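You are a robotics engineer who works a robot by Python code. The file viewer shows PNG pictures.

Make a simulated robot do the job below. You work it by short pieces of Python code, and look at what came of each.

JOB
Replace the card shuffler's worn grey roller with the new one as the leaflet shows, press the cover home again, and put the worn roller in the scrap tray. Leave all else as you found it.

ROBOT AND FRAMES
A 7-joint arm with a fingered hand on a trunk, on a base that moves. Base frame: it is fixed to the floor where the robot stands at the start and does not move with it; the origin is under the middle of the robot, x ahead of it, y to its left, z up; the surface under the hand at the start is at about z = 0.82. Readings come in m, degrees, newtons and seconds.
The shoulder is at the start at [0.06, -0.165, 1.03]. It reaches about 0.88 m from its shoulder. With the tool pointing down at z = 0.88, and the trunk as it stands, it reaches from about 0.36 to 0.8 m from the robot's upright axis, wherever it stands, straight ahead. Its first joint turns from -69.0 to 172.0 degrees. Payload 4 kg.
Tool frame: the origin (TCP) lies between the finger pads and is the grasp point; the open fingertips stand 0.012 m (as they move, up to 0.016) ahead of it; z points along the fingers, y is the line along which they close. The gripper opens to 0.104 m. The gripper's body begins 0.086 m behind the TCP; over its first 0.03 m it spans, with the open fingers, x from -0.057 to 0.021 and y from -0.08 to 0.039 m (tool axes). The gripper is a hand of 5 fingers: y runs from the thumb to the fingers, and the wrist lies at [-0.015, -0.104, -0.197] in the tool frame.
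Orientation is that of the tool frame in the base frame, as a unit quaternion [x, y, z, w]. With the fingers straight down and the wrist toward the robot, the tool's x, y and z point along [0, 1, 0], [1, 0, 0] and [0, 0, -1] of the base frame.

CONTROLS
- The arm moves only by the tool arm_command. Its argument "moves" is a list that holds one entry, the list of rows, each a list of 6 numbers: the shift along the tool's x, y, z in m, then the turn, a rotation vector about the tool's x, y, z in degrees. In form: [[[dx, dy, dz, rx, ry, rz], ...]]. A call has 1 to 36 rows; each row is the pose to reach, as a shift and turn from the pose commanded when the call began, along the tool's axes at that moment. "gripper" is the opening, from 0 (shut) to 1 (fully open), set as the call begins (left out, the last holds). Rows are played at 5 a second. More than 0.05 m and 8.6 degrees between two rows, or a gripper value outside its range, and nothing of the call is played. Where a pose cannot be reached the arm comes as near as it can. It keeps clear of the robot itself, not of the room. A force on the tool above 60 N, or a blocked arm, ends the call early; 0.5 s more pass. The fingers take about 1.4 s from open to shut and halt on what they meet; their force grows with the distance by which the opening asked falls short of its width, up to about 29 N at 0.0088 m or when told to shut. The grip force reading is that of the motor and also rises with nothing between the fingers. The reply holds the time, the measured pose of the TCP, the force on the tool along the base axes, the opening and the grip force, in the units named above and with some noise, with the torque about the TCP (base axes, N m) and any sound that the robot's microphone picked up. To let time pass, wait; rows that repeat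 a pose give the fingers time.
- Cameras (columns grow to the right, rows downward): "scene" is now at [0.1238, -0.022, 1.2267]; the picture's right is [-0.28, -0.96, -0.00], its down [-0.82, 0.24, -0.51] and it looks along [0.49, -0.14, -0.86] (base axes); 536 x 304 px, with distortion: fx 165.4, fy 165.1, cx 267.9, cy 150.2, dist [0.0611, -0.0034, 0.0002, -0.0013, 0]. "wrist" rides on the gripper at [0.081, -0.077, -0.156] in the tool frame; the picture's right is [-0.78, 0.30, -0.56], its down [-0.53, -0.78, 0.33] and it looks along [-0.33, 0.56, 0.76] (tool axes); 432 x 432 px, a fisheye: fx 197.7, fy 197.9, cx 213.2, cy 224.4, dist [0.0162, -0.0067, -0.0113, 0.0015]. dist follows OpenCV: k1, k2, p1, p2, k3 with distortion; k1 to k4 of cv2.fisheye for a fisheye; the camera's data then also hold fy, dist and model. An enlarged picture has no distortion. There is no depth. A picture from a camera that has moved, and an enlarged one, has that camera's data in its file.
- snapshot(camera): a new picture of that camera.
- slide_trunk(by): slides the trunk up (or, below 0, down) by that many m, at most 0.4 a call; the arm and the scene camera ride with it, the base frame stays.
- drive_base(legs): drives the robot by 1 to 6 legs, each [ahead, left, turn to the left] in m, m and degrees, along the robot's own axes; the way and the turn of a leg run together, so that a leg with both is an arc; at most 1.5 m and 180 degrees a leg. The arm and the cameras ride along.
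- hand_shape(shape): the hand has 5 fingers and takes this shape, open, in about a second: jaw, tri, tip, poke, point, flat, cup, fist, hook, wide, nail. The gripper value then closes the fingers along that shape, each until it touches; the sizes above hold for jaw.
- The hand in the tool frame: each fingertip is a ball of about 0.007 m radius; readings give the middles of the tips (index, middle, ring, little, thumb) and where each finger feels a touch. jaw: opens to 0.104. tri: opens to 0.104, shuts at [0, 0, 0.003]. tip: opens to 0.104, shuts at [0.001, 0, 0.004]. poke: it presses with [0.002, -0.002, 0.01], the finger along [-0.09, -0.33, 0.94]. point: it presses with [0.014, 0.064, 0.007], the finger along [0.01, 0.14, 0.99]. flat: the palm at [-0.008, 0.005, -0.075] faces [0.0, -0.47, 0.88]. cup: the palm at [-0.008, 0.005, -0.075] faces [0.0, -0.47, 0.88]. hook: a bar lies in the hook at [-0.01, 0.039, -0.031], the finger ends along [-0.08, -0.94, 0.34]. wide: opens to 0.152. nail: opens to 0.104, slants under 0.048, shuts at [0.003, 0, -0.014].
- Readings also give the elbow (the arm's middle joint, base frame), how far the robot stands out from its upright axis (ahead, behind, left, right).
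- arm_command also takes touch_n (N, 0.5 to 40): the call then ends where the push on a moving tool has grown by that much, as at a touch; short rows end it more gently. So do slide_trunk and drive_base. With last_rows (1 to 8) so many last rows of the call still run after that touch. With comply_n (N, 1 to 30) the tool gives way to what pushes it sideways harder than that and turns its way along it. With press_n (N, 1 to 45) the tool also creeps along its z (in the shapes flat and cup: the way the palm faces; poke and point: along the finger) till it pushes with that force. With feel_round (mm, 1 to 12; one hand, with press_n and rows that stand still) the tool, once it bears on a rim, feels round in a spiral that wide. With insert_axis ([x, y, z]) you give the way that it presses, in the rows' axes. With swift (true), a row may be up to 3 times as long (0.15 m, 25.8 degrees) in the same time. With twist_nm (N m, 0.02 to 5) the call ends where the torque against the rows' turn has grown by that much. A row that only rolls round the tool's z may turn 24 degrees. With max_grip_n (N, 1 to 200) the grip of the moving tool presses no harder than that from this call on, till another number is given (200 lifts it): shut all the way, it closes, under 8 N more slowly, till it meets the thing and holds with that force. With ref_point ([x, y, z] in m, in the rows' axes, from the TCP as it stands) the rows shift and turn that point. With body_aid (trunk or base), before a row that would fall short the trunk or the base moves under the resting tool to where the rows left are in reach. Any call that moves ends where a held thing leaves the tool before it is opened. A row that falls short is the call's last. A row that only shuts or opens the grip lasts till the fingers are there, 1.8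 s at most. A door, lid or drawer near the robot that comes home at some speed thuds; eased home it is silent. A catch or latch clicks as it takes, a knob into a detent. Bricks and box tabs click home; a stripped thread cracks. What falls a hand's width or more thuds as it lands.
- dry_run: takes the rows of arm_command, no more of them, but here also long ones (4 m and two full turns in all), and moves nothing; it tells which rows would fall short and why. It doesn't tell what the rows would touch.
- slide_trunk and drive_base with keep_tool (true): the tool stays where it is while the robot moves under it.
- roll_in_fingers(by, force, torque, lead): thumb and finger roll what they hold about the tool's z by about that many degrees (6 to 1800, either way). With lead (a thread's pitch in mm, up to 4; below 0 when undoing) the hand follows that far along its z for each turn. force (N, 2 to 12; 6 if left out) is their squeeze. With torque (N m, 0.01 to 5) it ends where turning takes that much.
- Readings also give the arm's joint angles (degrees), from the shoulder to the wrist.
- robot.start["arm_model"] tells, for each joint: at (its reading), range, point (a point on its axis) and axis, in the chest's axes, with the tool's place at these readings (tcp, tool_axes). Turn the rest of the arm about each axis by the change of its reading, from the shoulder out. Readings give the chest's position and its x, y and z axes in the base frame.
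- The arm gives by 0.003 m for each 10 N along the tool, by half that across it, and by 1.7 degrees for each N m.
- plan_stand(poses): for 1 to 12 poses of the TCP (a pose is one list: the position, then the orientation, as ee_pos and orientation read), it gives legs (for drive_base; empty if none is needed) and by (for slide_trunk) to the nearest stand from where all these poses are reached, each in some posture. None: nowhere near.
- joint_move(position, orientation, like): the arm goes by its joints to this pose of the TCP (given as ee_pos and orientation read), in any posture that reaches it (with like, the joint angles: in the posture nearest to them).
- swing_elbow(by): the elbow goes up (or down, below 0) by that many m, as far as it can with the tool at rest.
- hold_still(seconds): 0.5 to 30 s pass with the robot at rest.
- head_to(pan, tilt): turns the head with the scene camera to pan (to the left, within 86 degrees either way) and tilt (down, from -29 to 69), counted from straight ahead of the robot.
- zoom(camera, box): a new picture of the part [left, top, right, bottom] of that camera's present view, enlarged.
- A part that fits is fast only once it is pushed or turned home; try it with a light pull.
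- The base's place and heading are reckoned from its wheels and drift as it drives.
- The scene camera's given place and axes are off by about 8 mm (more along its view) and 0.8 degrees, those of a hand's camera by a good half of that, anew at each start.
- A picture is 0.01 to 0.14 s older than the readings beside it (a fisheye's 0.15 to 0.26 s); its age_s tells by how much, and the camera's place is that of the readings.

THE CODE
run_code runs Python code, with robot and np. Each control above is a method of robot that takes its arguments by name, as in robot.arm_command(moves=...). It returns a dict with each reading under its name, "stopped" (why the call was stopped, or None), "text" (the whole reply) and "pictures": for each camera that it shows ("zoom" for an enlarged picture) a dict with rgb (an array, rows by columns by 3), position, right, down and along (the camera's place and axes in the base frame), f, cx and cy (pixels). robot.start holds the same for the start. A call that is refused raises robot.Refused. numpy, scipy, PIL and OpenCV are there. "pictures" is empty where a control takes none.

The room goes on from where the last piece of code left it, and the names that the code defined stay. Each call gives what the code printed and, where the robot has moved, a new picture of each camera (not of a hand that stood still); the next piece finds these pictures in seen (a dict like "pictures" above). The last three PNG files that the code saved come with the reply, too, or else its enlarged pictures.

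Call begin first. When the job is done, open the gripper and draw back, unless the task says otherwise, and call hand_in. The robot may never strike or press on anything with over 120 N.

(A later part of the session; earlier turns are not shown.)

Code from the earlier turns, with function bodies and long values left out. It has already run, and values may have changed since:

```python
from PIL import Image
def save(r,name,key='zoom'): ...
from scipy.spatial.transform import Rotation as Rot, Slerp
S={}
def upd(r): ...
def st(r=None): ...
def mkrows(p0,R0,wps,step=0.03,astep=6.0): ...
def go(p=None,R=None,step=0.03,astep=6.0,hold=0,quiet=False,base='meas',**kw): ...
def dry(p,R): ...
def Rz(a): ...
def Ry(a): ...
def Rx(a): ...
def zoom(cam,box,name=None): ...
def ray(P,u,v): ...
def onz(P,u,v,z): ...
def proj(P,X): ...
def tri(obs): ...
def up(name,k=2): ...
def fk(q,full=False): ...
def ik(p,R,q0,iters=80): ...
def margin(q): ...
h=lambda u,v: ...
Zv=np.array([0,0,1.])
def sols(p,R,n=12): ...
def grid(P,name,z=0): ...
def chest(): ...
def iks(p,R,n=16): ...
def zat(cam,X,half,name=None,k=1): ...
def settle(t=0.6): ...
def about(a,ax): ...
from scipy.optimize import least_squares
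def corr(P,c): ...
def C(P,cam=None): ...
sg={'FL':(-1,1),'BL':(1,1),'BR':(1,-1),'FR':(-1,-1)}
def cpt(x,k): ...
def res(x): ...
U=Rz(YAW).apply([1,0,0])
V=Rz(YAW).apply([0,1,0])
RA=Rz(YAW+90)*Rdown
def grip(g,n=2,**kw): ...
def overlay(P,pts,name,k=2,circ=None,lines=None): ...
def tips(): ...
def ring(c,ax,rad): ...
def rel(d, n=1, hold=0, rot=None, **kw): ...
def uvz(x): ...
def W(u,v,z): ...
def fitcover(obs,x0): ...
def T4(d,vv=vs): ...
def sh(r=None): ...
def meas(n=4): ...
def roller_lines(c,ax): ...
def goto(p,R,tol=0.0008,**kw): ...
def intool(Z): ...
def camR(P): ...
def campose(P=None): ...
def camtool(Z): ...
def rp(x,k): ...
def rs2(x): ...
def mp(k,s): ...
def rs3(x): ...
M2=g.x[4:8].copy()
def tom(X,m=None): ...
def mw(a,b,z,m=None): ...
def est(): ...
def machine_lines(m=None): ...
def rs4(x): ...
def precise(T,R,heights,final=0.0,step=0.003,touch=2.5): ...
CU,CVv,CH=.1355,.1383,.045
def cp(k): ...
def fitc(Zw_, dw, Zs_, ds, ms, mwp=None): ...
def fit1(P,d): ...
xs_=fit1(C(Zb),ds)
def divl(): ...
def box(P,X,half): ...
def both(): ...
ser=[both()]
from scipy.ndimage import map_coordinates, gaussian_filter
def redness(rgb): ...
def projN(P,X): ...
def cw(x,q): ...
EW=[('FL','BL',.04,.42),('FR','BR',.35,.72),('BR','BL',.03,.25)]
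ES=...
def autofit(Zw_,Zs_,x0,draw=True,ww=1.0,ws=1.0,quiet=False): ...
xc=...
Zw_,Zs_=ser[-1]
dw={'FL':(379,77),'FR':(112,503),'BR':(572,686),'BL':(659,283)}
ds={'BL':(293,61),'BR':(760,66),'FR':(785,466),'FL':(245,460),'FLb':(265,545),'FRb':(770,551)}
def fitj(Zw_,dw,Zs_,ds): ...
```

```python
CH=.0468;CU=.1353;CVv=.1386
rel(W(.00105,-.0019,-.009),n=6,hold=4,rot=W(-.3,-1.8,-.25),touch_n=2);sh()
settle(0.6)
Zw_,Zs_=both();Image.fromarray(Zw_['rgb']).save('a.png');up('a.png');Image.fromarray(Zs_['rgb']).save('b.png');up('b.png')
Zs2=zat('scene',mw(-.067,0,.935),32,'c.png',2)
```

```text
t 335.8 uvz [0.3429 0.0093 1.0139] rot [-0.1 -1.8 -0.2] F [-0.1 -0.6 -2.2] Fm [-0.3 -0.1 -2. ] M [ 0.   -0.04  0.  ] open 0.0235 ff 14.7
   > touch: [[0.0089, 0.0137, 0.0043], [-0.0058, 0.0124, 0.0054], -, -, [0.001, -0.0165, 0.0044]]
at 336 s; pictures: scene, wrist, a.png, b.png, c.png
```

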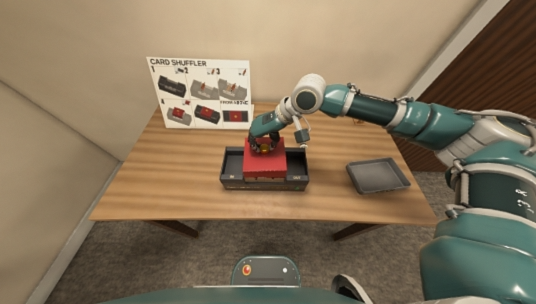

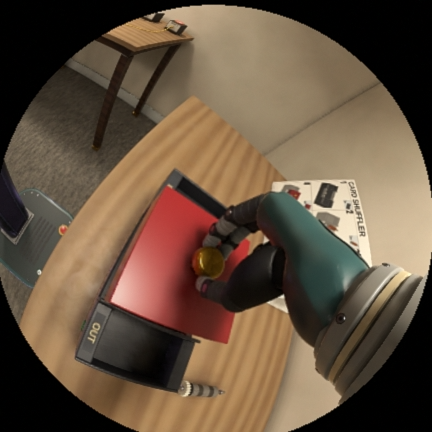

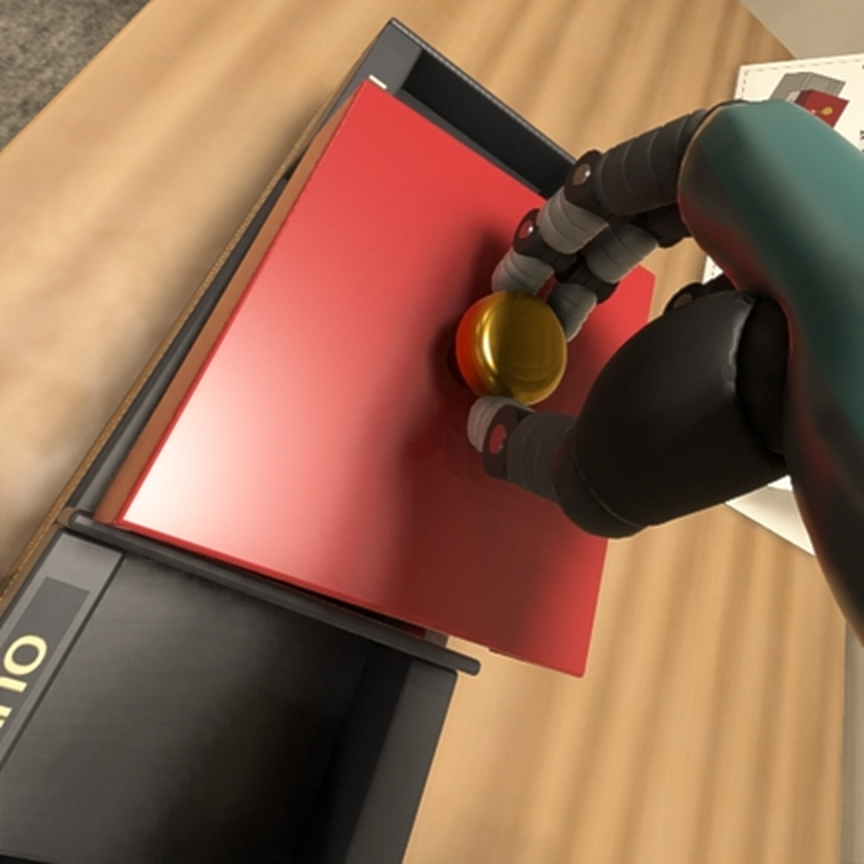

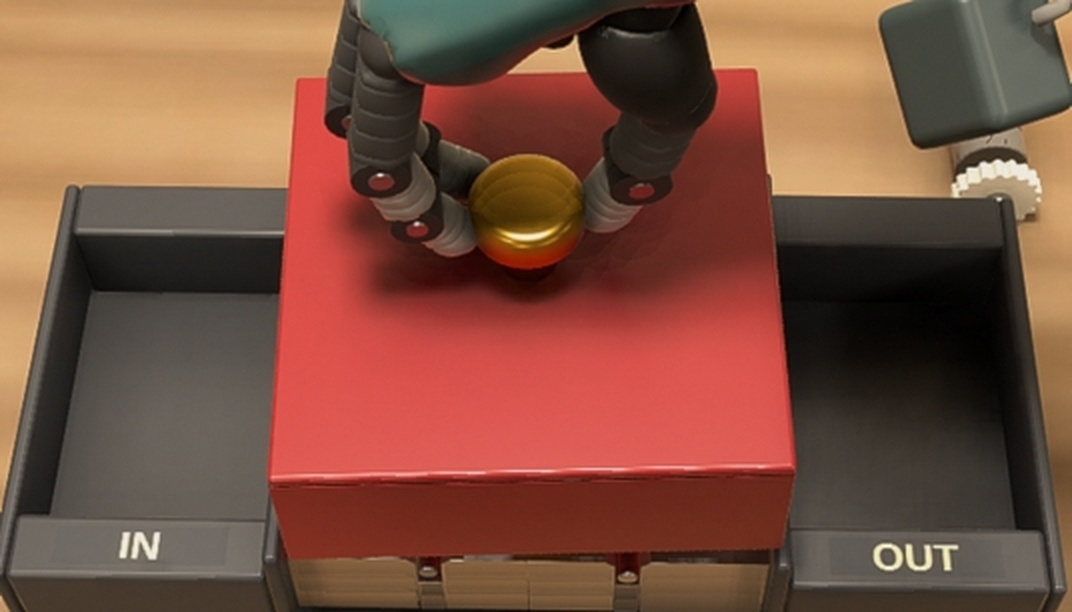

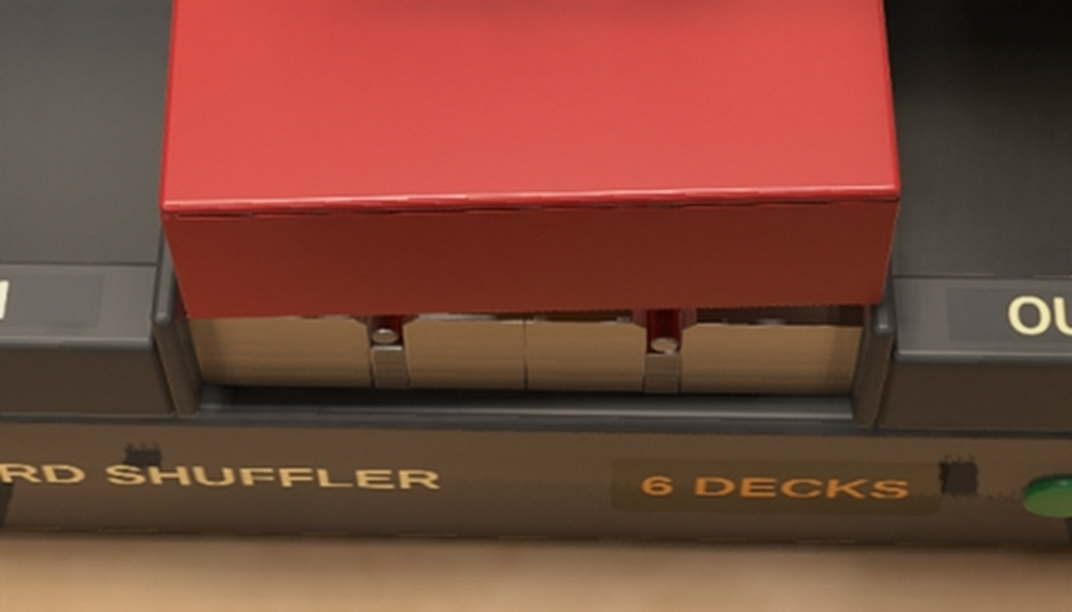

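```python
dw={'FL':(368,79),'FR':(116,522),'BR':(584,677),'BL':(655,276)}
ds={'BL':(297,79),'BR':(757,69),'FR':(796,469),'FL':(269,479),'FLb':(289,557),'FRb':(784,549)}
fit1(C(Zw_),dw);fit1(C(Zs_),ds);y=fitj(Zw_,dw,Zs_,ds)
def corr_move(y,dz,n1=2,n2=3,touch=1.5,tilt=1.0):
    # rigid correction that brings the cover's top centre over the machine centre, square and level
    rv=-y[3:6]*[tilt,tilt,1];Rc=Rot.from_rotvec(W(*rv));top=mw(*y[:3]);tcp=S['p']
    d=(mw(0,0,y[2])-(tcp+Rc.apply(top-tcp)))
    print('move mm',(uvz(d)*1000).round(1),'rot',np.degrees(rv).round(2))
    Ri=S['R'].inv();r1=np.r_[Ri.apply(d),np.degrees(Ri.apply(W(*rv)))]
    rows=[r1*(i+1)/n1 for i in range(n1)]+[r1+np.r_[Ri.apply([0,0,dz*(i+1)/n2]),0,0,0] for i in range(n2)]
    rows+=[rows[-1]]*2
    r=upd(robot.arm_command(moves=[[[float(a) for a in w] for w in rows]],touch_n=touch));sh();return r
est();corr_move(y,-.007,tilt=0.7)
Zw_,Zs_=both();Image.fromarray(Zw_['rgb']).save('a.png');up('a.png');Image.fromarray(Zs_['rgb']).save('b.png');up('b.png')
Zs2=zat('scene',mw(-.067,0,.935),32,'c.png',2)
```

```text
cover mm [ -1.    0.  986.2] deg [-0.65  0.2   2.16] [-0.5 -0.2  0.5 -0.1 -0.3  0.5  0.1 -0.2]
cover mm [  0.2  -0.2 987. ] deg [-0.2   0.36  1.98] [ 0.2 -0.2  0.5  0.4  0.6 -0.2 -0.5  0.3  0.2  0.5 -0.9 -0.8]
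cover mm [ -0.3  -0.2 986.7] deg [-0.23  0.33  2.08] [ -0.6   0.2  -0.3  -0.7 135.4 138.3  46.6   0.3  -0.1   0.2]
[ 0.2 -0.7  0.7 -0.4 -1.5  1.   1.1  0.4  0.1 -0.3  0.1  0.1  1.  -0.4 -0.5  1.3  0.6  1.2 -1.4 -1.6 -0.8  0.3 -0.4 -0.1  0.1 -0.4 -0.1  0.6 -0.2  0.3]
move mm [ 0.1  0.1 -0. ] rot [ 0.16 -0.23 -2.08]
t 338.0 uvz [0.3433 0.0096 1.0056] rot [-0.1 -2.1 -2.1] F [ 0.3 -0.9 -2.1] Fm [-0.1 -0.7 -2. ] M [-0.03 -0.02  0.05] open 0.0223 ff 14.3
   > touch: [[0.0083, 0.0138, 0.004], [-0.0057, 0.0124, 0.0047], -, -, [0.0005, -0.0158, 0.0031]]
at 338 s; pictures: scene, wrist, a.png, b.png, c.png
```

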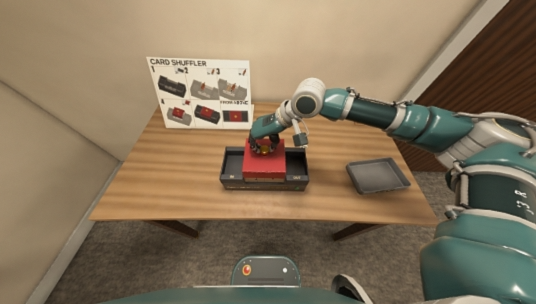

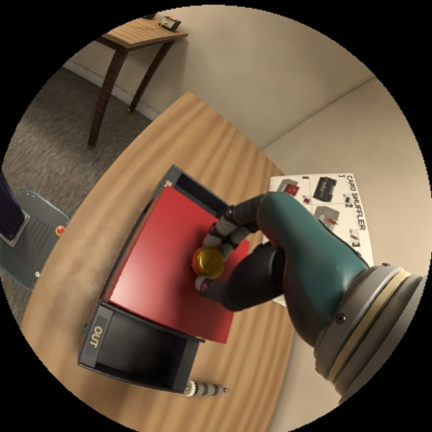

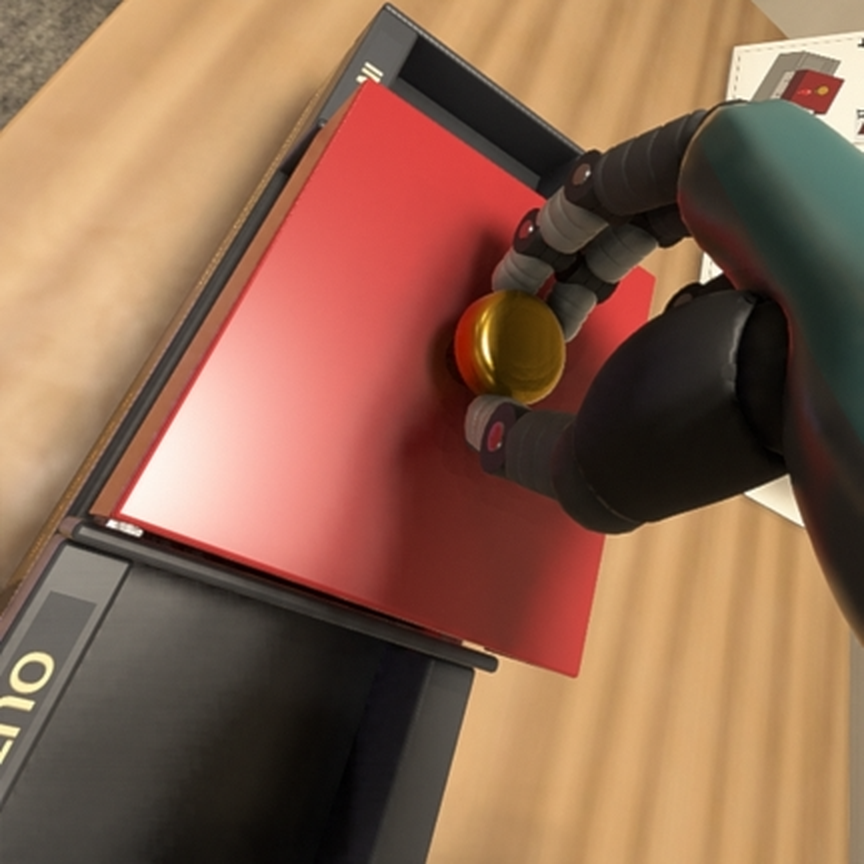

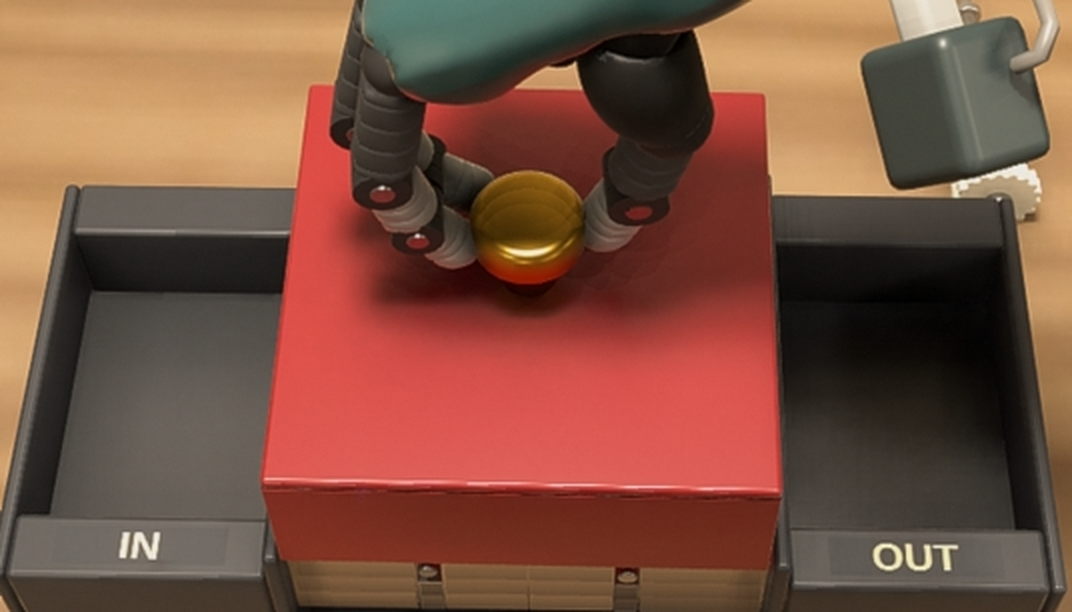

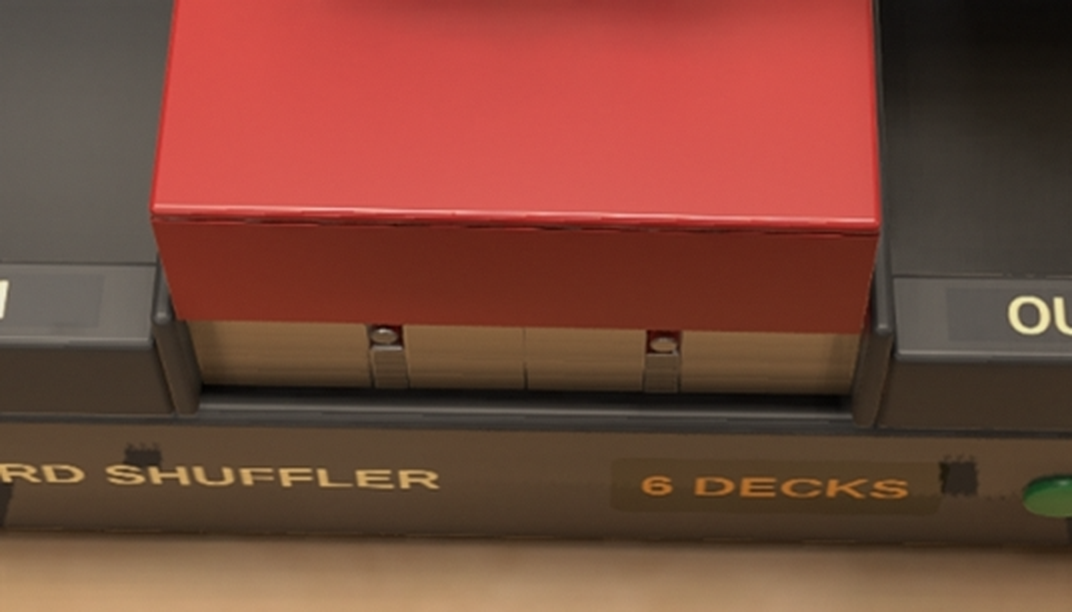

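```python
rel(W(0,-.0003,-.016),n=8,hold=2,touch_n=2.5);sh()
Zw_,Zs_=both();Image.fromarray(Zw_['rgb']).save('a.png');up('a.png');Image.fromarray(Zs_['rgb']).save('b.png');up('b.png')
Zs2=zat('scene',mw(-.067,0,.935),32,'c.png',2)
```

```text
t 340.2 uvz [0.3446 0.0081 0.9901] rot [-0.1 -2.1 -2.1] F [-0.6 -0.6 -1.5] Fm [ 0.2 -0.4 -2.2] M [-0.01  0.03  0.07] open 0.0224 ff 13.6
   > touch: [[0.0071, 0.0152, 0.0038], [-0.0066, 0.0128, 0.0049], -, -, [0.0006, -0.0153, 0.0038]]
at 340 s; pictures: scene, wrist, a.png, b.png, c.png
```

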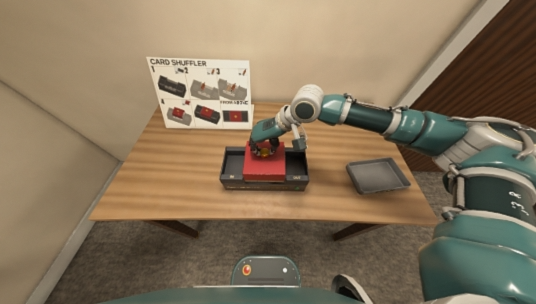

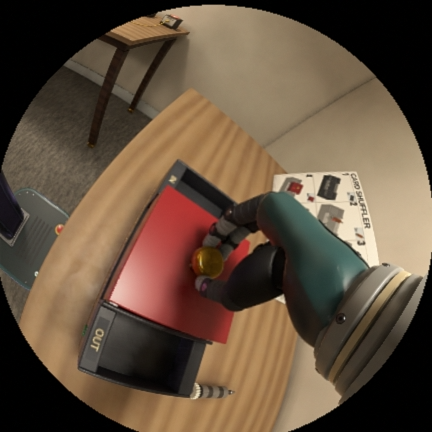

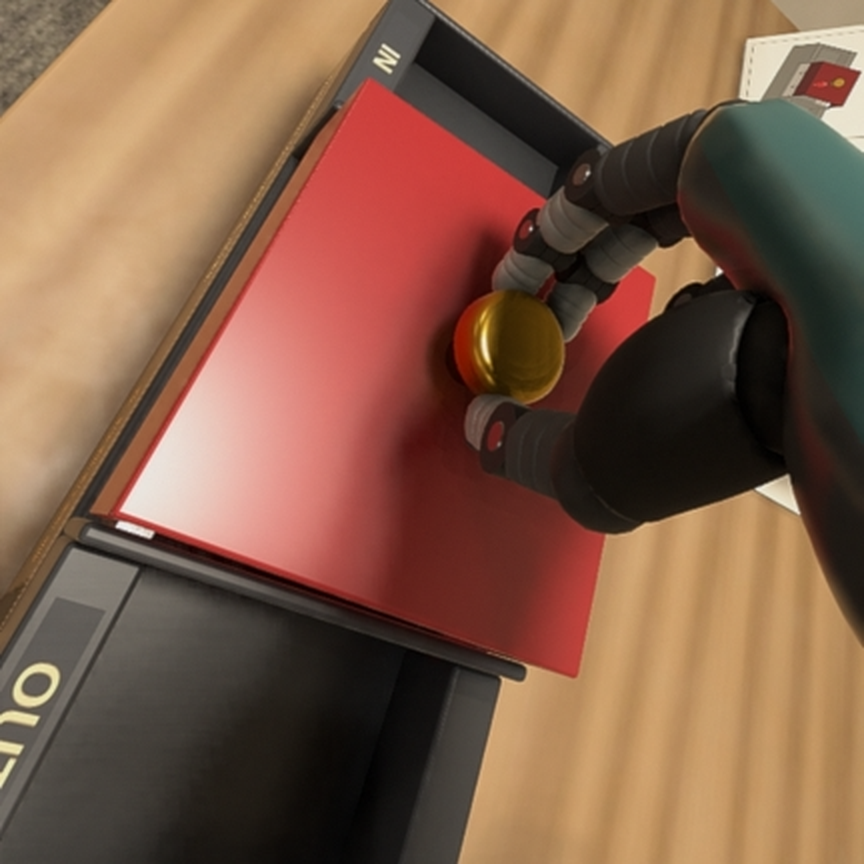

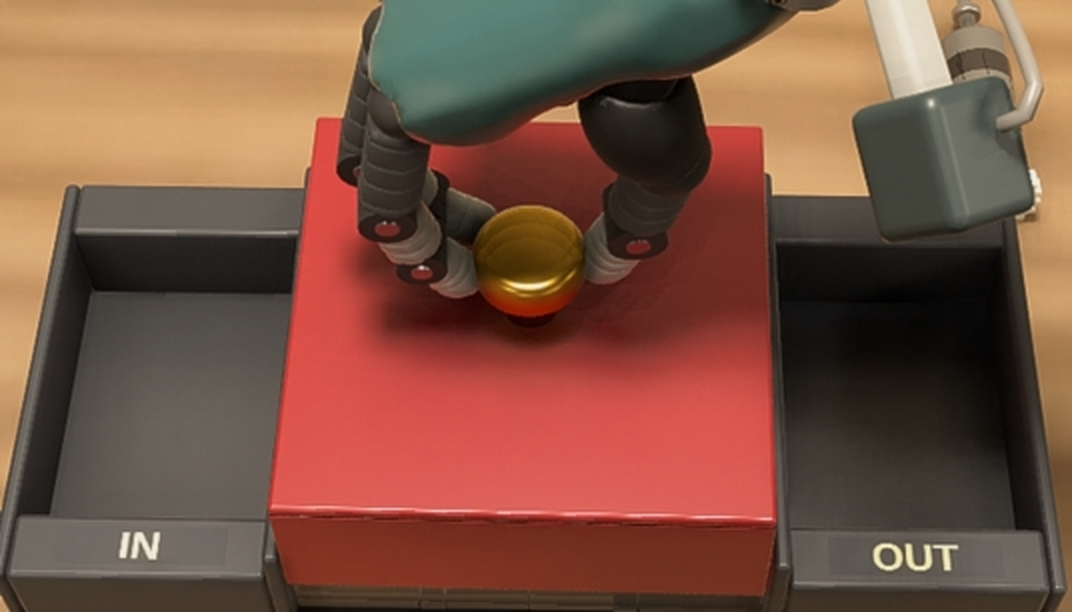

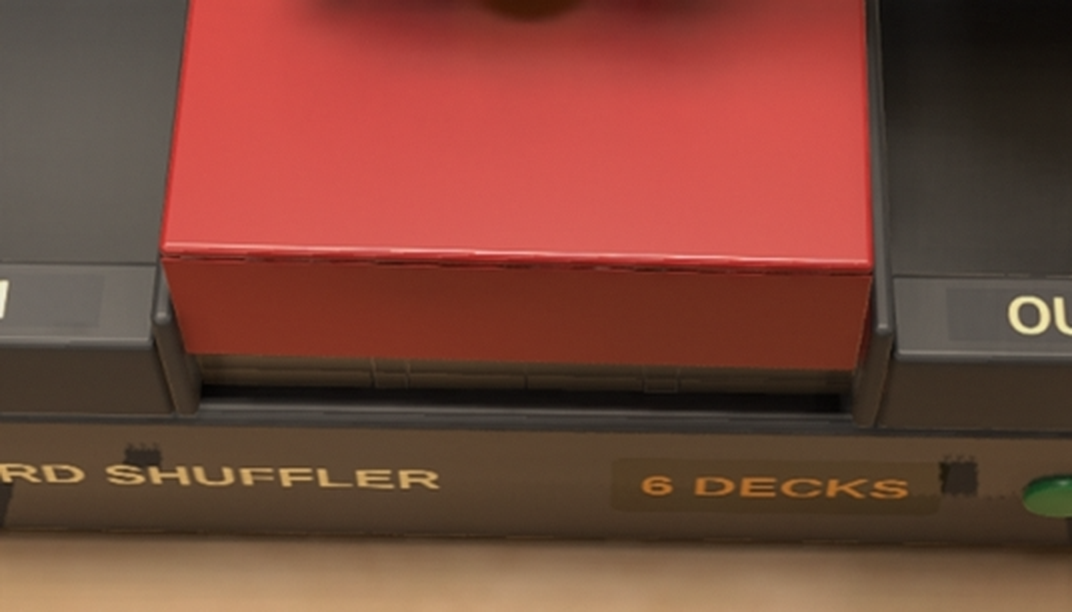

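```python
rel(W(0,0,-.032),n=20,hold=2,touch_n=4.5);sh()
settle();sh()
Zw_,Zs_=both();Image.fromarray(Zw_['rgb']).save('a.png');up('a.png');Image.fromarray(Zs_['rgb']).save('b.png');up('b.png')
Zs2=zat('scene',mw(-.067,0,.935),32,'c.png',2)
```

```text
t 344.7 uvz [0.3426 0.0089 0.9646] rot [-0.  -2.1 -2.2] F [ 0.3 -1.3  0.9] Fm  M [ 0.01 -0.01  0.  ] open 0.0217 ff 14.5
   > touch: [[0.007, 0.0147, 0.0047], [-0.006, 0.0114, 0.0056], -, -, [0.0, -0.0161, 0.0036]]
   > heard: snap
   > stopped in row 20: the force on the tool changed by as much as was asked; the commanded pose now lies on the row's line, as far along as the tool got
t 345.3 uvz [0.3426 0.0089 0.9646] rot [-0.  -2.1 -2.2] F [ 1.6 -1.2 -0.2] Fm [ 0.6 -1.1 -0.4] M [ 0.06 -0.02  0.01] open 0.0217 ff 14.1
   > touch: [[0.0073, 0.0153, 0.005], [-0.006, 0.0115, 0.0046], -, -, [0.0002, -0.0158, 0.0036]]
at 345 s; pictures: scene, wrist, a.png, b.png, c.png
```

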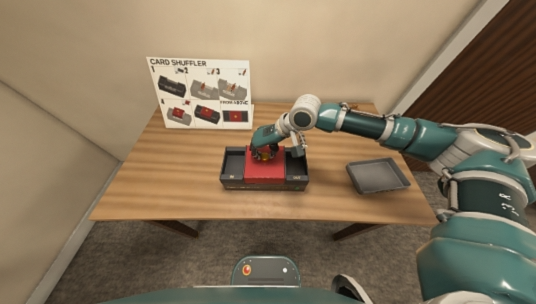

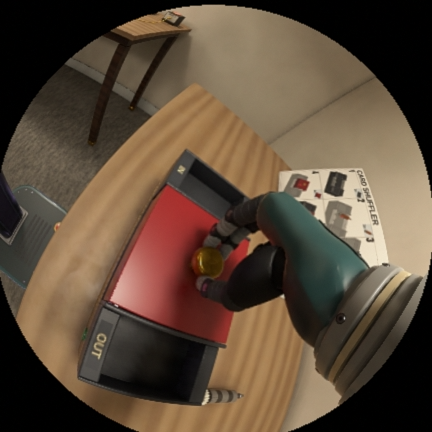

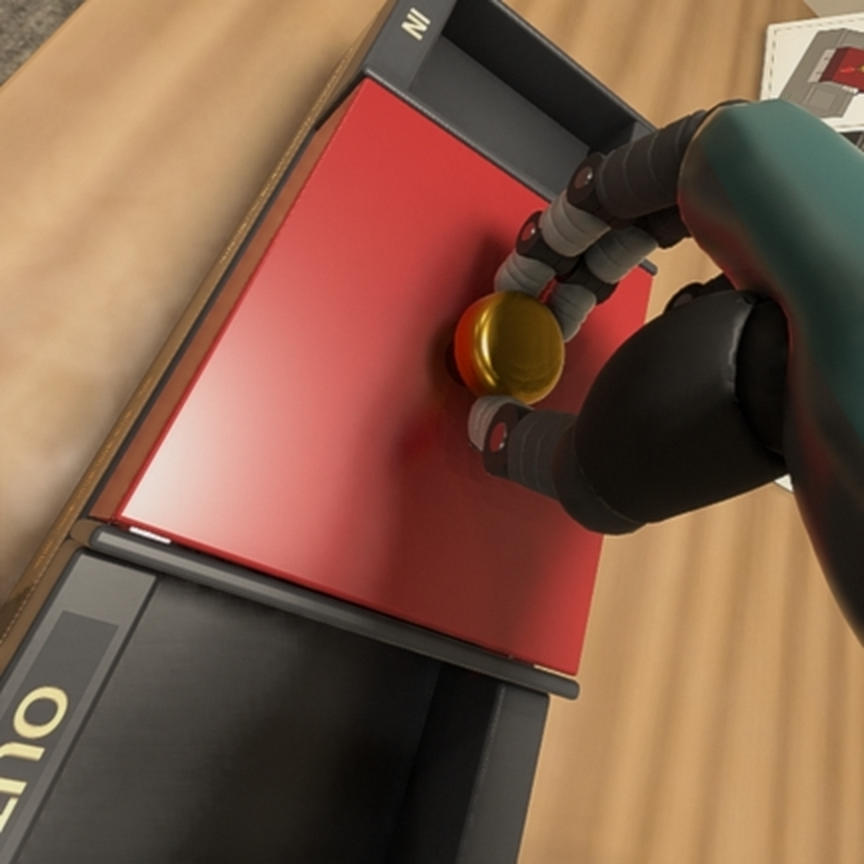

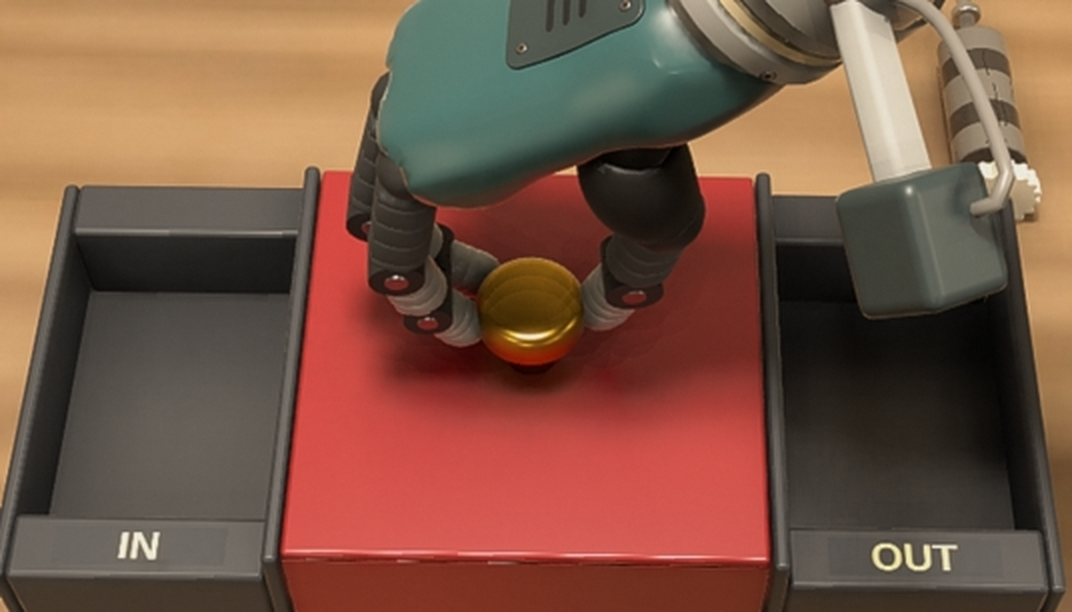

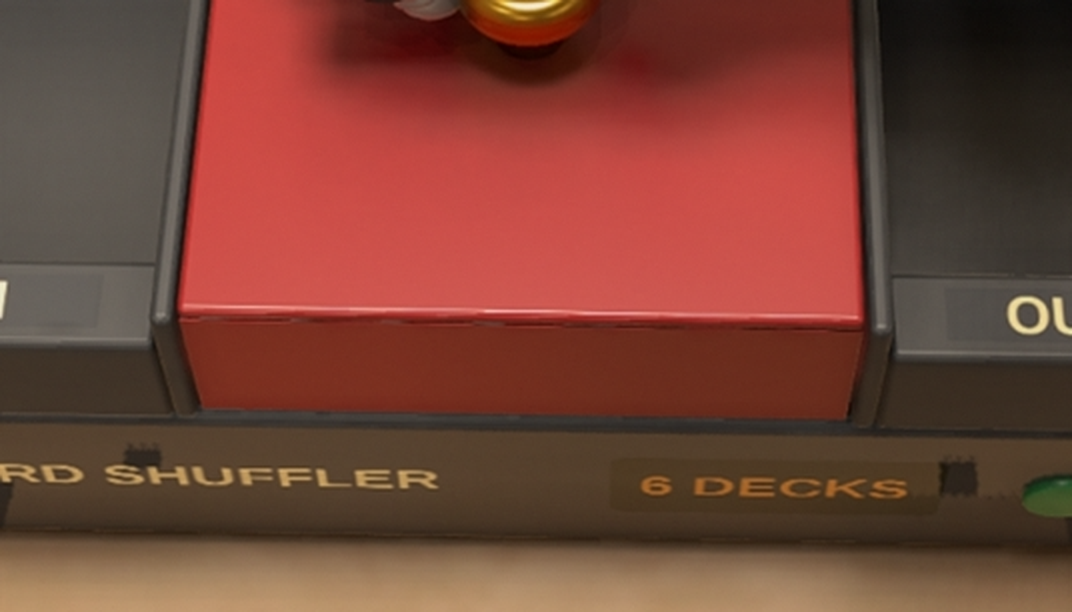

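```python
n=0
for i in range(5):
    r=rel([0,0,.0006],hold=3);sh();n+=1
    if r['mean force'][2]<-3.3 or 'pop' in r['text']: break
r=rel([0,0,-.0006*n],hold=2);sh()
grip(0.4,3);grip(0.55,2);sh()
r=rel([0,0,.04],n=5,hold=1);sh()
Zb=zat('scene',mw(0,0,.93),50,'b.png',2)
```

```text
t 346.2 uvz [0.3426 0.009  0.9647] rot [-0.  -2.1 -2.2] F [ 0.2 -3.2 -1.4] Fm [ 0.4 -2.5 -0.9] M [0.04 0.01 0.  ] open 0.0216 ff 14.0
   > touch: [[0.0069, 0.0142, 0.0046], [-0.0053, 0.012, 0.0056], -, -, [-0.0001, -0.0165, 0.0046]]
t 347.1 uvz [0.3426 0.0091 0.9647] rot [-0.  -2.1 -2.2] F [ 0.8 -2.7 -1.3] Fm [ 0.3 -3.  -1.2] M [0.01 0.03 0.01] open 0.0216 ff 14.2
   > touch: [[0.0069, 0.014, 0.0049], [-0.0062, 0.0126, 0.0053], -, -, [-0.0003, -0.016, 0.0042]]
t 348.0 uvz [0.3425 0.0092 0.9649] rot [-0.1 -2.1 -2.2] F [ 1.1 -2.6 -2.6] Fm [ 1.7 -2.9 -2.7] M [ 0.04  0.02 -0.03] open 0.0216 ff 14.0
   > touch: [[0.0068, 0.0139, 0.005], [-0.0059, 0.0123, 0.0052], -, -, [0.0, -0.0163, 0.0034]]
t 348.9 uvz [0.3427 0.0093 0.9651] rot [-0.  -2.1 -2.1] F [ 2.6 -1.8 -5.6] Fm [ 2.6 -2.1 -5.2] M [ 0.01 -0.03 -0.01] open 0.0217 ff 14.6
   > touch: [[0.0067, 0.0131, 0.0042], [-0.0055, 0.0115, 0.0051], -, -, [0.001, -0.0162, 0.0037]]
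t 349.6 uvz [0.3427 0.0091 0.9647] rot [-0.  -2.1 -2.1] F [ 1.4 -1.1 -0.5] Fm [ 2.7 -1.3 -1. ] M [0.01 0.03 0.01] open 0.0223 ff 14.0
   > touch: [[0.0066, 0.0134, 0.004], [-0.006, 0.0118, 0.0046], -, -, [0.0008, -0.0167, 0.0039]]
t 352.5 uvz [0.3438 0.0108 0.9644] rot [-0.  -2.  -2.3] F [-0.  -0.5  0. ] Fm [ 0.  -0.1  0.3] M [-0.01  0.01  0.01] open 0.0554 ff 0.1
t 353.8 uvz [0.3445 0.0098 1.0027] rot [-0.  -2.1 -2.1] F [-0.3  0.1  0.2] Fm  M [-0.01  0.03 -0.05] open 0.0554 ff 0.1
at 354 s; pictures: scene, wrist, b.png
```

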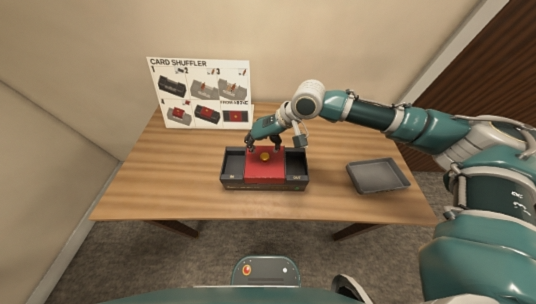

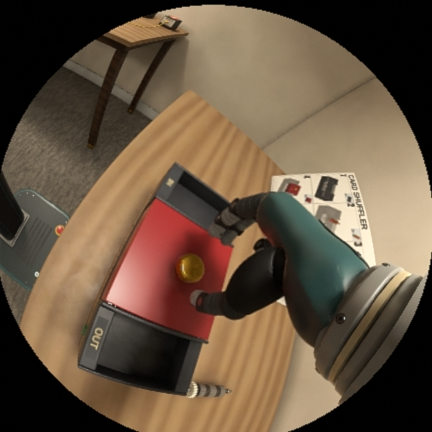

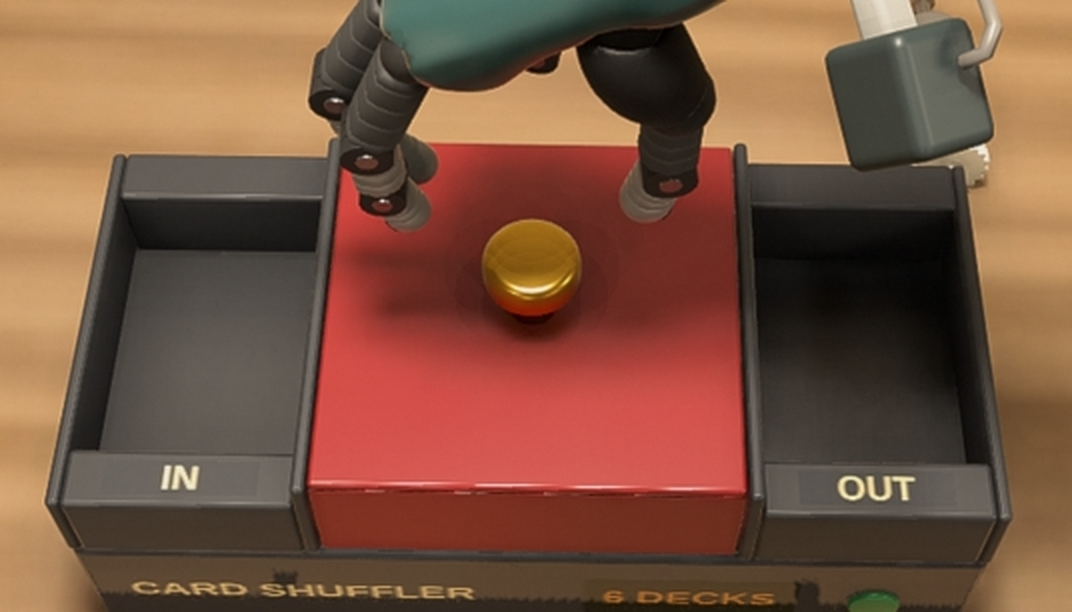

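```python
grip(0.06,2)
go(W(M2[0],M2[1],.99),RA,quiet=True,hold=1);sh()
r=rel([0,0,-.022],n=18,touch_n=12);sh()
settle(0.5);sh()
r=rel([0,0,.06],n=6);sh()
grip(0.45,2)
WO=W(.522,-.16,.835)
vo=[]
for p,R in [(W(.53,-.14,1.0),RA),(W(.54,-.16,.95),Rz(-30)*about(-12,U)*RA),(W(.56,-.11,.95),about(-18,U)*RA),(W(.53,-.18,.93),RA)]:
    go(p,R,quiet=True);settle();vo.append(zat('wrist',WO,48))
for i,n in enumerate('ab'):
    Image.fromarray(np.hstack([v['rgb'] for v in vo[2*i:2*i+2]])).resize((1728,864),Image.LANCZOS).save(n+'2.png')
```

```text
t 356.3 uvz [0.3438 0.0103 0.9903] rot [-0.1 -0.   0. ] F [0.4 1.1 0.3] Fm  M [ 0.01 -0.03 -0.02] open 0.0056 ff 0.0
t 359.6 uvz [0.3446 0.0095 0.9796] rot [-0.1 -0.   0. ] F [ 0.  -0.4  1.5] Fm  M [-0.05  0.02  0.01] open 0.0063 ff 0.1
   > touch: [-, -, -, -, [0.0033, -0.0147, 0.0122]]
   > stopped in row 14: the force on the tool changed by as much as was asked; the commanded pose now lies on the row's line, as far along as the tool got
t 360.1 uvz [0.3445 0.0095 0.9796] rot [-0.1 -0.   0. ] F [ 0.5 -0.   1.1] Fm [-0.1  0.3  1. ] M [-0.02 -0.01  0.06] open 0.0064 ff 0.0
   > touch: [-, -, -, -, [0.0026, -0.0146, 0.0121]]
t 361.7 uvz [0.3417 0.0113 1.0405] rot [-0.1 -0.   0. ] F [-0.3  1.   0.5] Fm  M [ 0.02  0.02 -0.01] open 0.0069 ff 0.1
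at 372 s; pictures: scene, wrist, a2.png, b2.png
```

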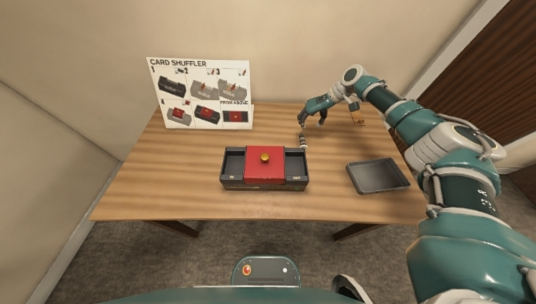

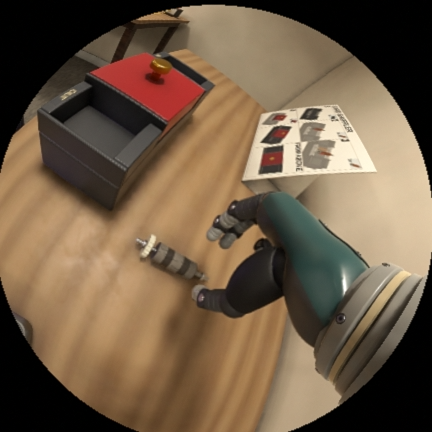

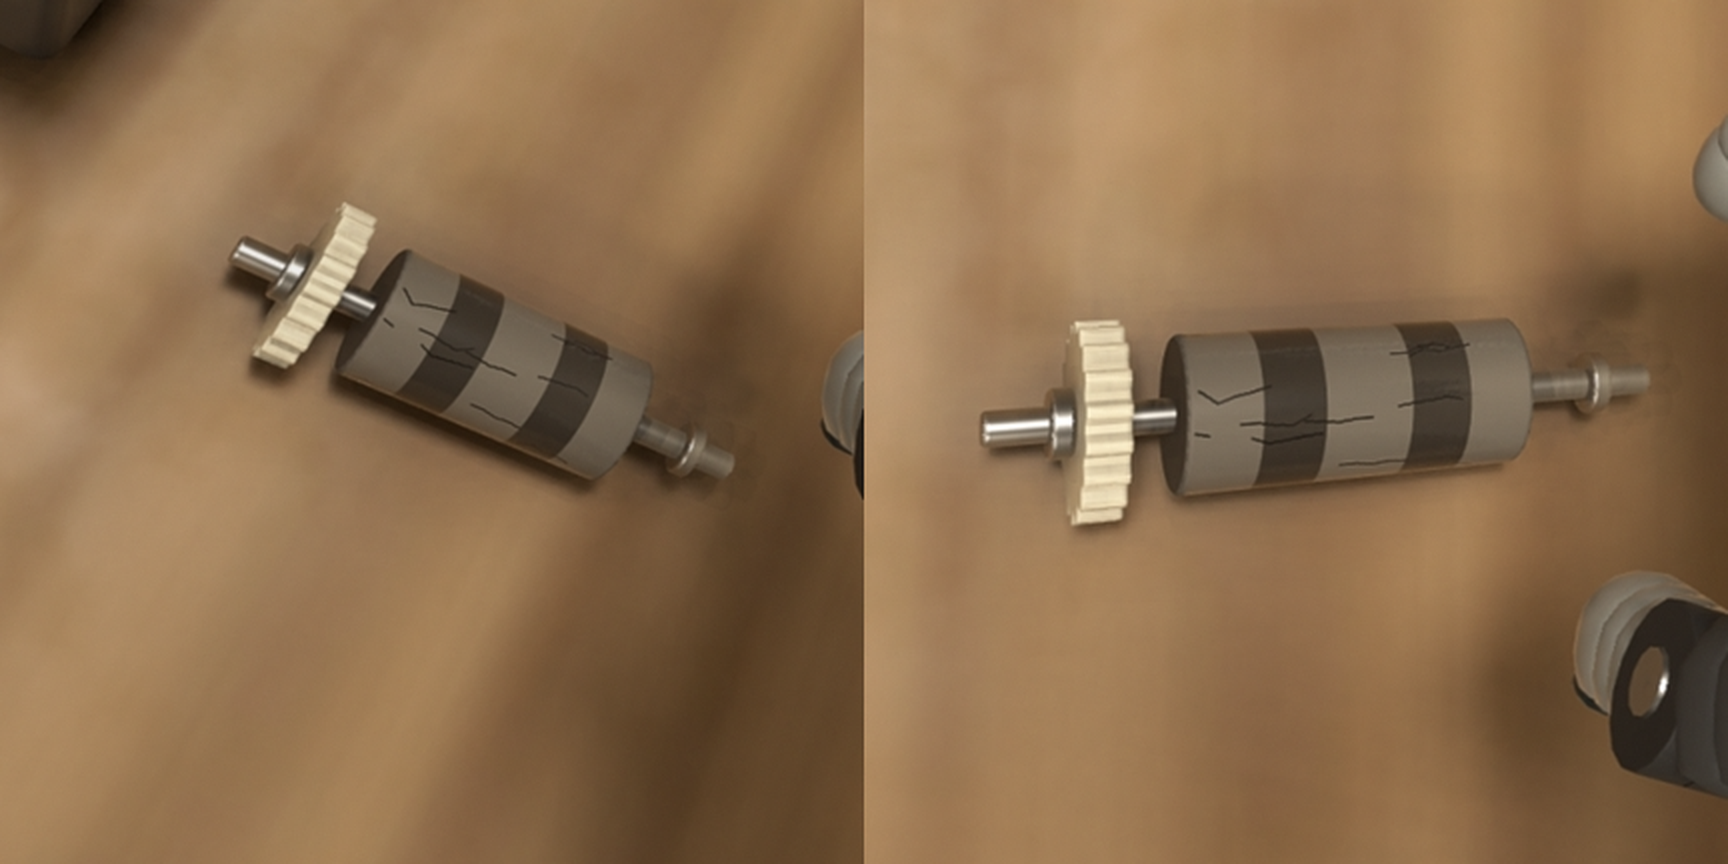

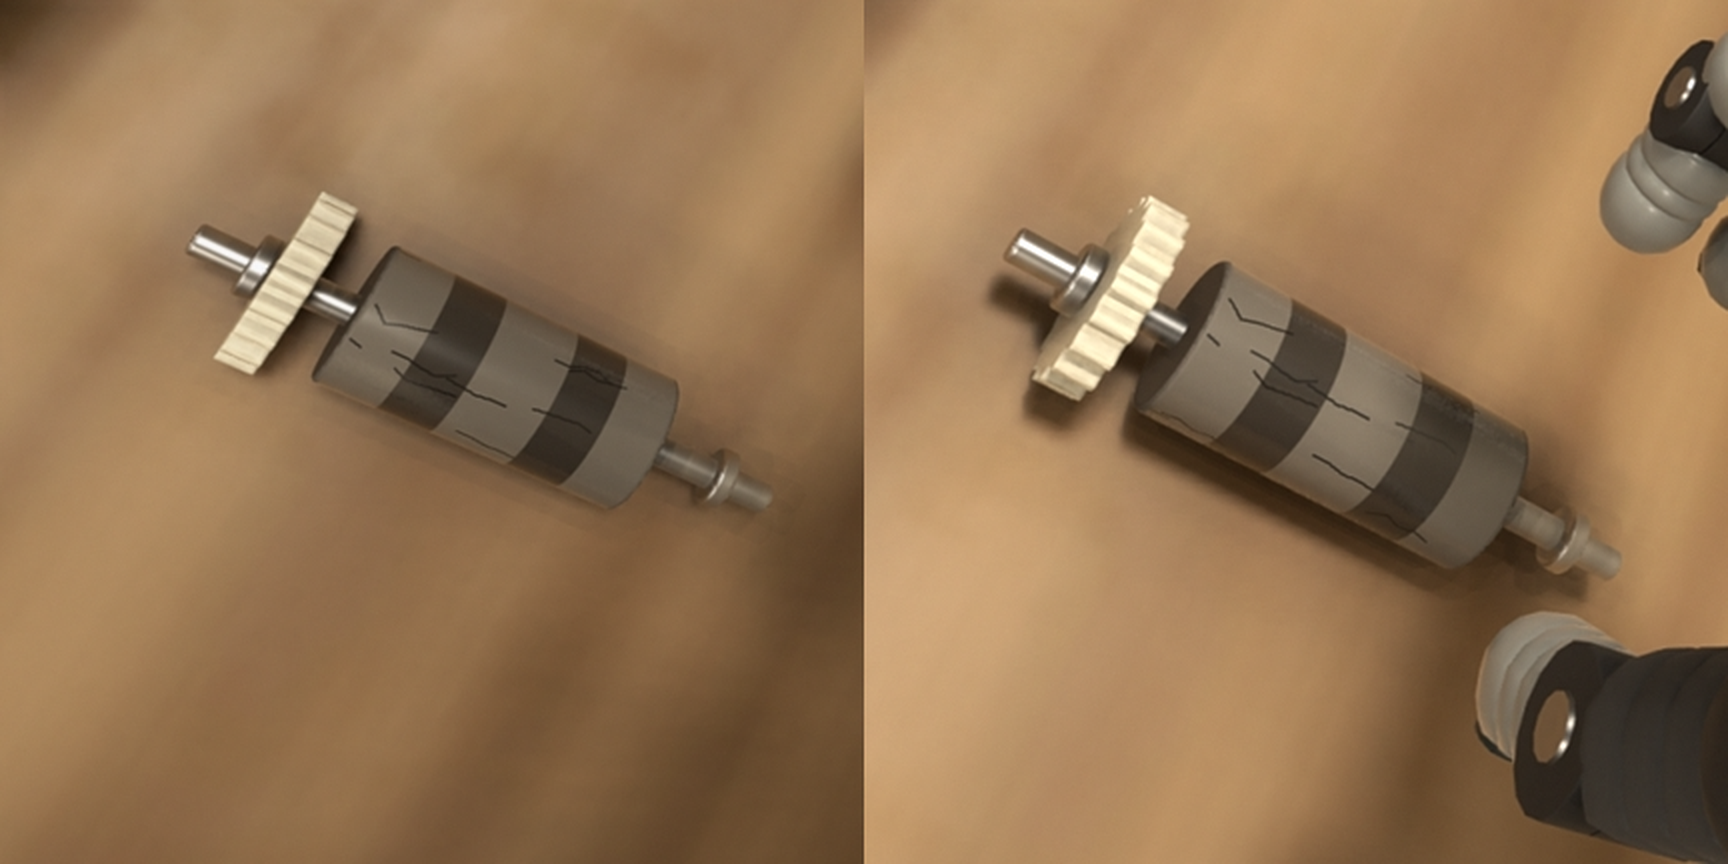

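```python
fe,e1=T4({0:(235,249),1:(982,429),2:(193,237),3:(1013,244)},vo)
rc,e2=T4({0:(687,452),1:(1593,385),2:(717,478),3:(1563,542)},vo)
fc,e3=T4({0:(289,274),1:(1060,425),2:(258,266),3:(1079,279)},vo)
print(fe,fc,rc,e1,e2,e3)
c=(fc+rc)/2;yaw=np.degrees(np.arctan2(rc[1]-fe[1],rc[0]-fe[0]));print(c,yaw)
RW=Rz(yaw)*RA
precise(W(c[0]-.002,c[1],max(c[2]+.002,.836)),RW,[.05,.04,.035,.03],touch=3)
Za=zat('wrist',S['p'],70,'a.png',2)
```

```text
[ 0.4622 -0.1597  0.8331] [ 0.474  -0.1596  0.8329] [ 0.5728 -0.1581  0.8308] [0.0013, 0.0012, 0.0012, 0.0013] [0.001, 0.0015, 0.0013, 0.001] [0.0012, 0.0013, 0.0011, 0.001]
[ 0.5234 -0.1589  0.8318] 0.8357728714238475
offsets mm [[-0.5, 0.3, -0.3], [0.6, 0.4, -0.3], [-0.6, 0.4, -0.8]]
t 379.1 uvz [ 0.5208 -0.159   0.8357] rot [-0.2  0.1  0.9] F [ 0.8  0.6 -0.7] Fm [-0.2 -0.1 -0.1] M [ 0.   -0.01 -0.02] open 0.0464 ff 0.1
err [-1.1 -0.4  0.5]
at 379 s; pictures: scene, wrist, a.png
```

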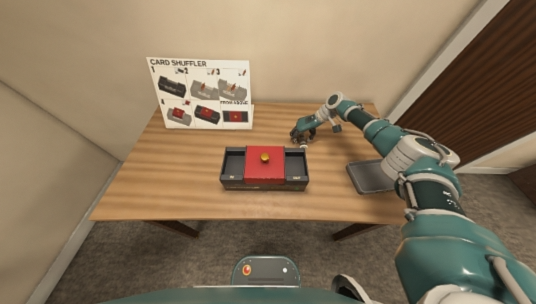

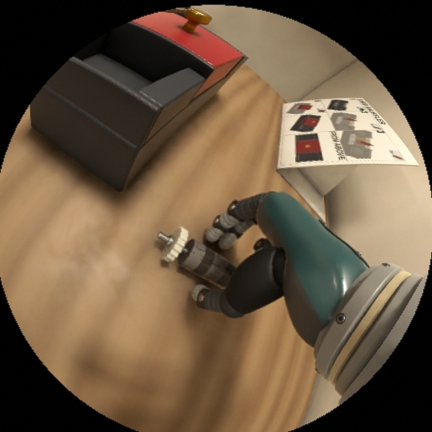

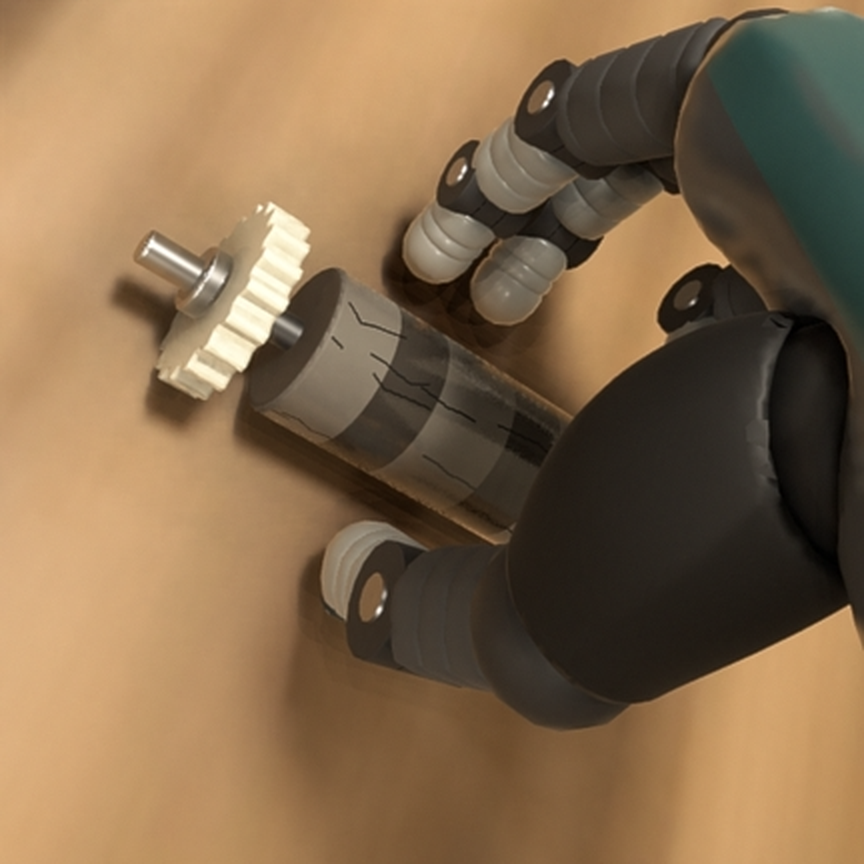

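```python
rel([0,0,-.0008],hold=1,touch_n=3)
grip(0.31,2);grip(0,4,max_grip_n=12);sh()
r=rel([0,0,.02],n=5,hold=2);sh()
if S['r']['opening']>0.018:
    go(W(.52,-.17,1.0),RA,step=0.015,quiet=True);sh();settle()
    Zt1=zat('scene',W(.34,-.43,.835),50,'a.png',2)
    go(W(.40,-.36,.98),RA,step=0.015,quiet=True);settle();sh();st()
    Zt2=zat('wrist',W(.34,-.43,.835),85,'b.png',2)
```

```text
t 383.4 uvz [ 0.5215 -0.1594  0.8363] rot [-0.2  0.1  0.9] F [1.  0.3 0.4] Fm [0.  0.2 0.1] M [ 0.   -0.01 -0.02] open 0.0234 ff 12.5
   > touch: [[0.0081, 0.0129, 0.0026], [-0.0093, 0.013, 0.0029], -, -, [-0.0006, -0.0129, 0.0007]]
t 384.9 uvz [ 0.5219 -0.1597  0.8565] rot [-0.2  0.1  0.9] F [ 0.8  0.6 -1. ] Fm [-0.4 -0.1 -0.8] M [-0.02  0.02 -0.01] open 0.0234 ff 12.4
   > touch: [[0.0077, 0.0139, 0.0028], [-0.0093, 0.0138, 0.0028], -, -, [0.0003, -0.0141, 0.0013]]
t 387.4 uvz [ 0.5189 -0.1699  0.9996] rot [0.1 0.1 0.5] F [-0.5  0.5 -0.7] Fm  M [-0.01 -0.   -0.01] open 0.0234 ff 11.7
   > touch: [[0.0085, 0.0122, 0.0031], [-0.008, 0.0129, 0.0026], -, -, [0.0005, -0.0143, 0.0018]]
t 392.2 uvz [ 0.3999 -0.3594  0.9814] rot [ 0.1  0.  -0.4] F [ 0.1 -0.1 -0.9] Fm [-0.1  0.2 -0.7] M [0.03 0.01 0.01] open 0.022 ff 11.9
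   > touch: [[0.0095, 0.0134, 0.0024], [-0.0094, 0.0131, 0.0032], -, -, [0.0004, -0.0141, 0.0024]]
t 392.2 stop: None | pos [0.2723, -0.4636, 0.9814] q [0.157, 0.988, 0.001, 0.0] F [0.1, -0.1, -0.9] M [0.03, 0.0, 0.01] open 0.022 ff 11.9 J [67.8, 70.7, -70.3, 77.8, 120.1, -83.1, -85.8]
   > mean force: [-0.04, 0.21, -0.67]
   > touch: [[0.0095, 0.0134, 0.0024], [-0.0094, 0.0131, 0.0032], -, -, [0.0004, -0.0141, 0.0024]]
at 392 s; pictures: scene, wrist, a.png, b.png
```

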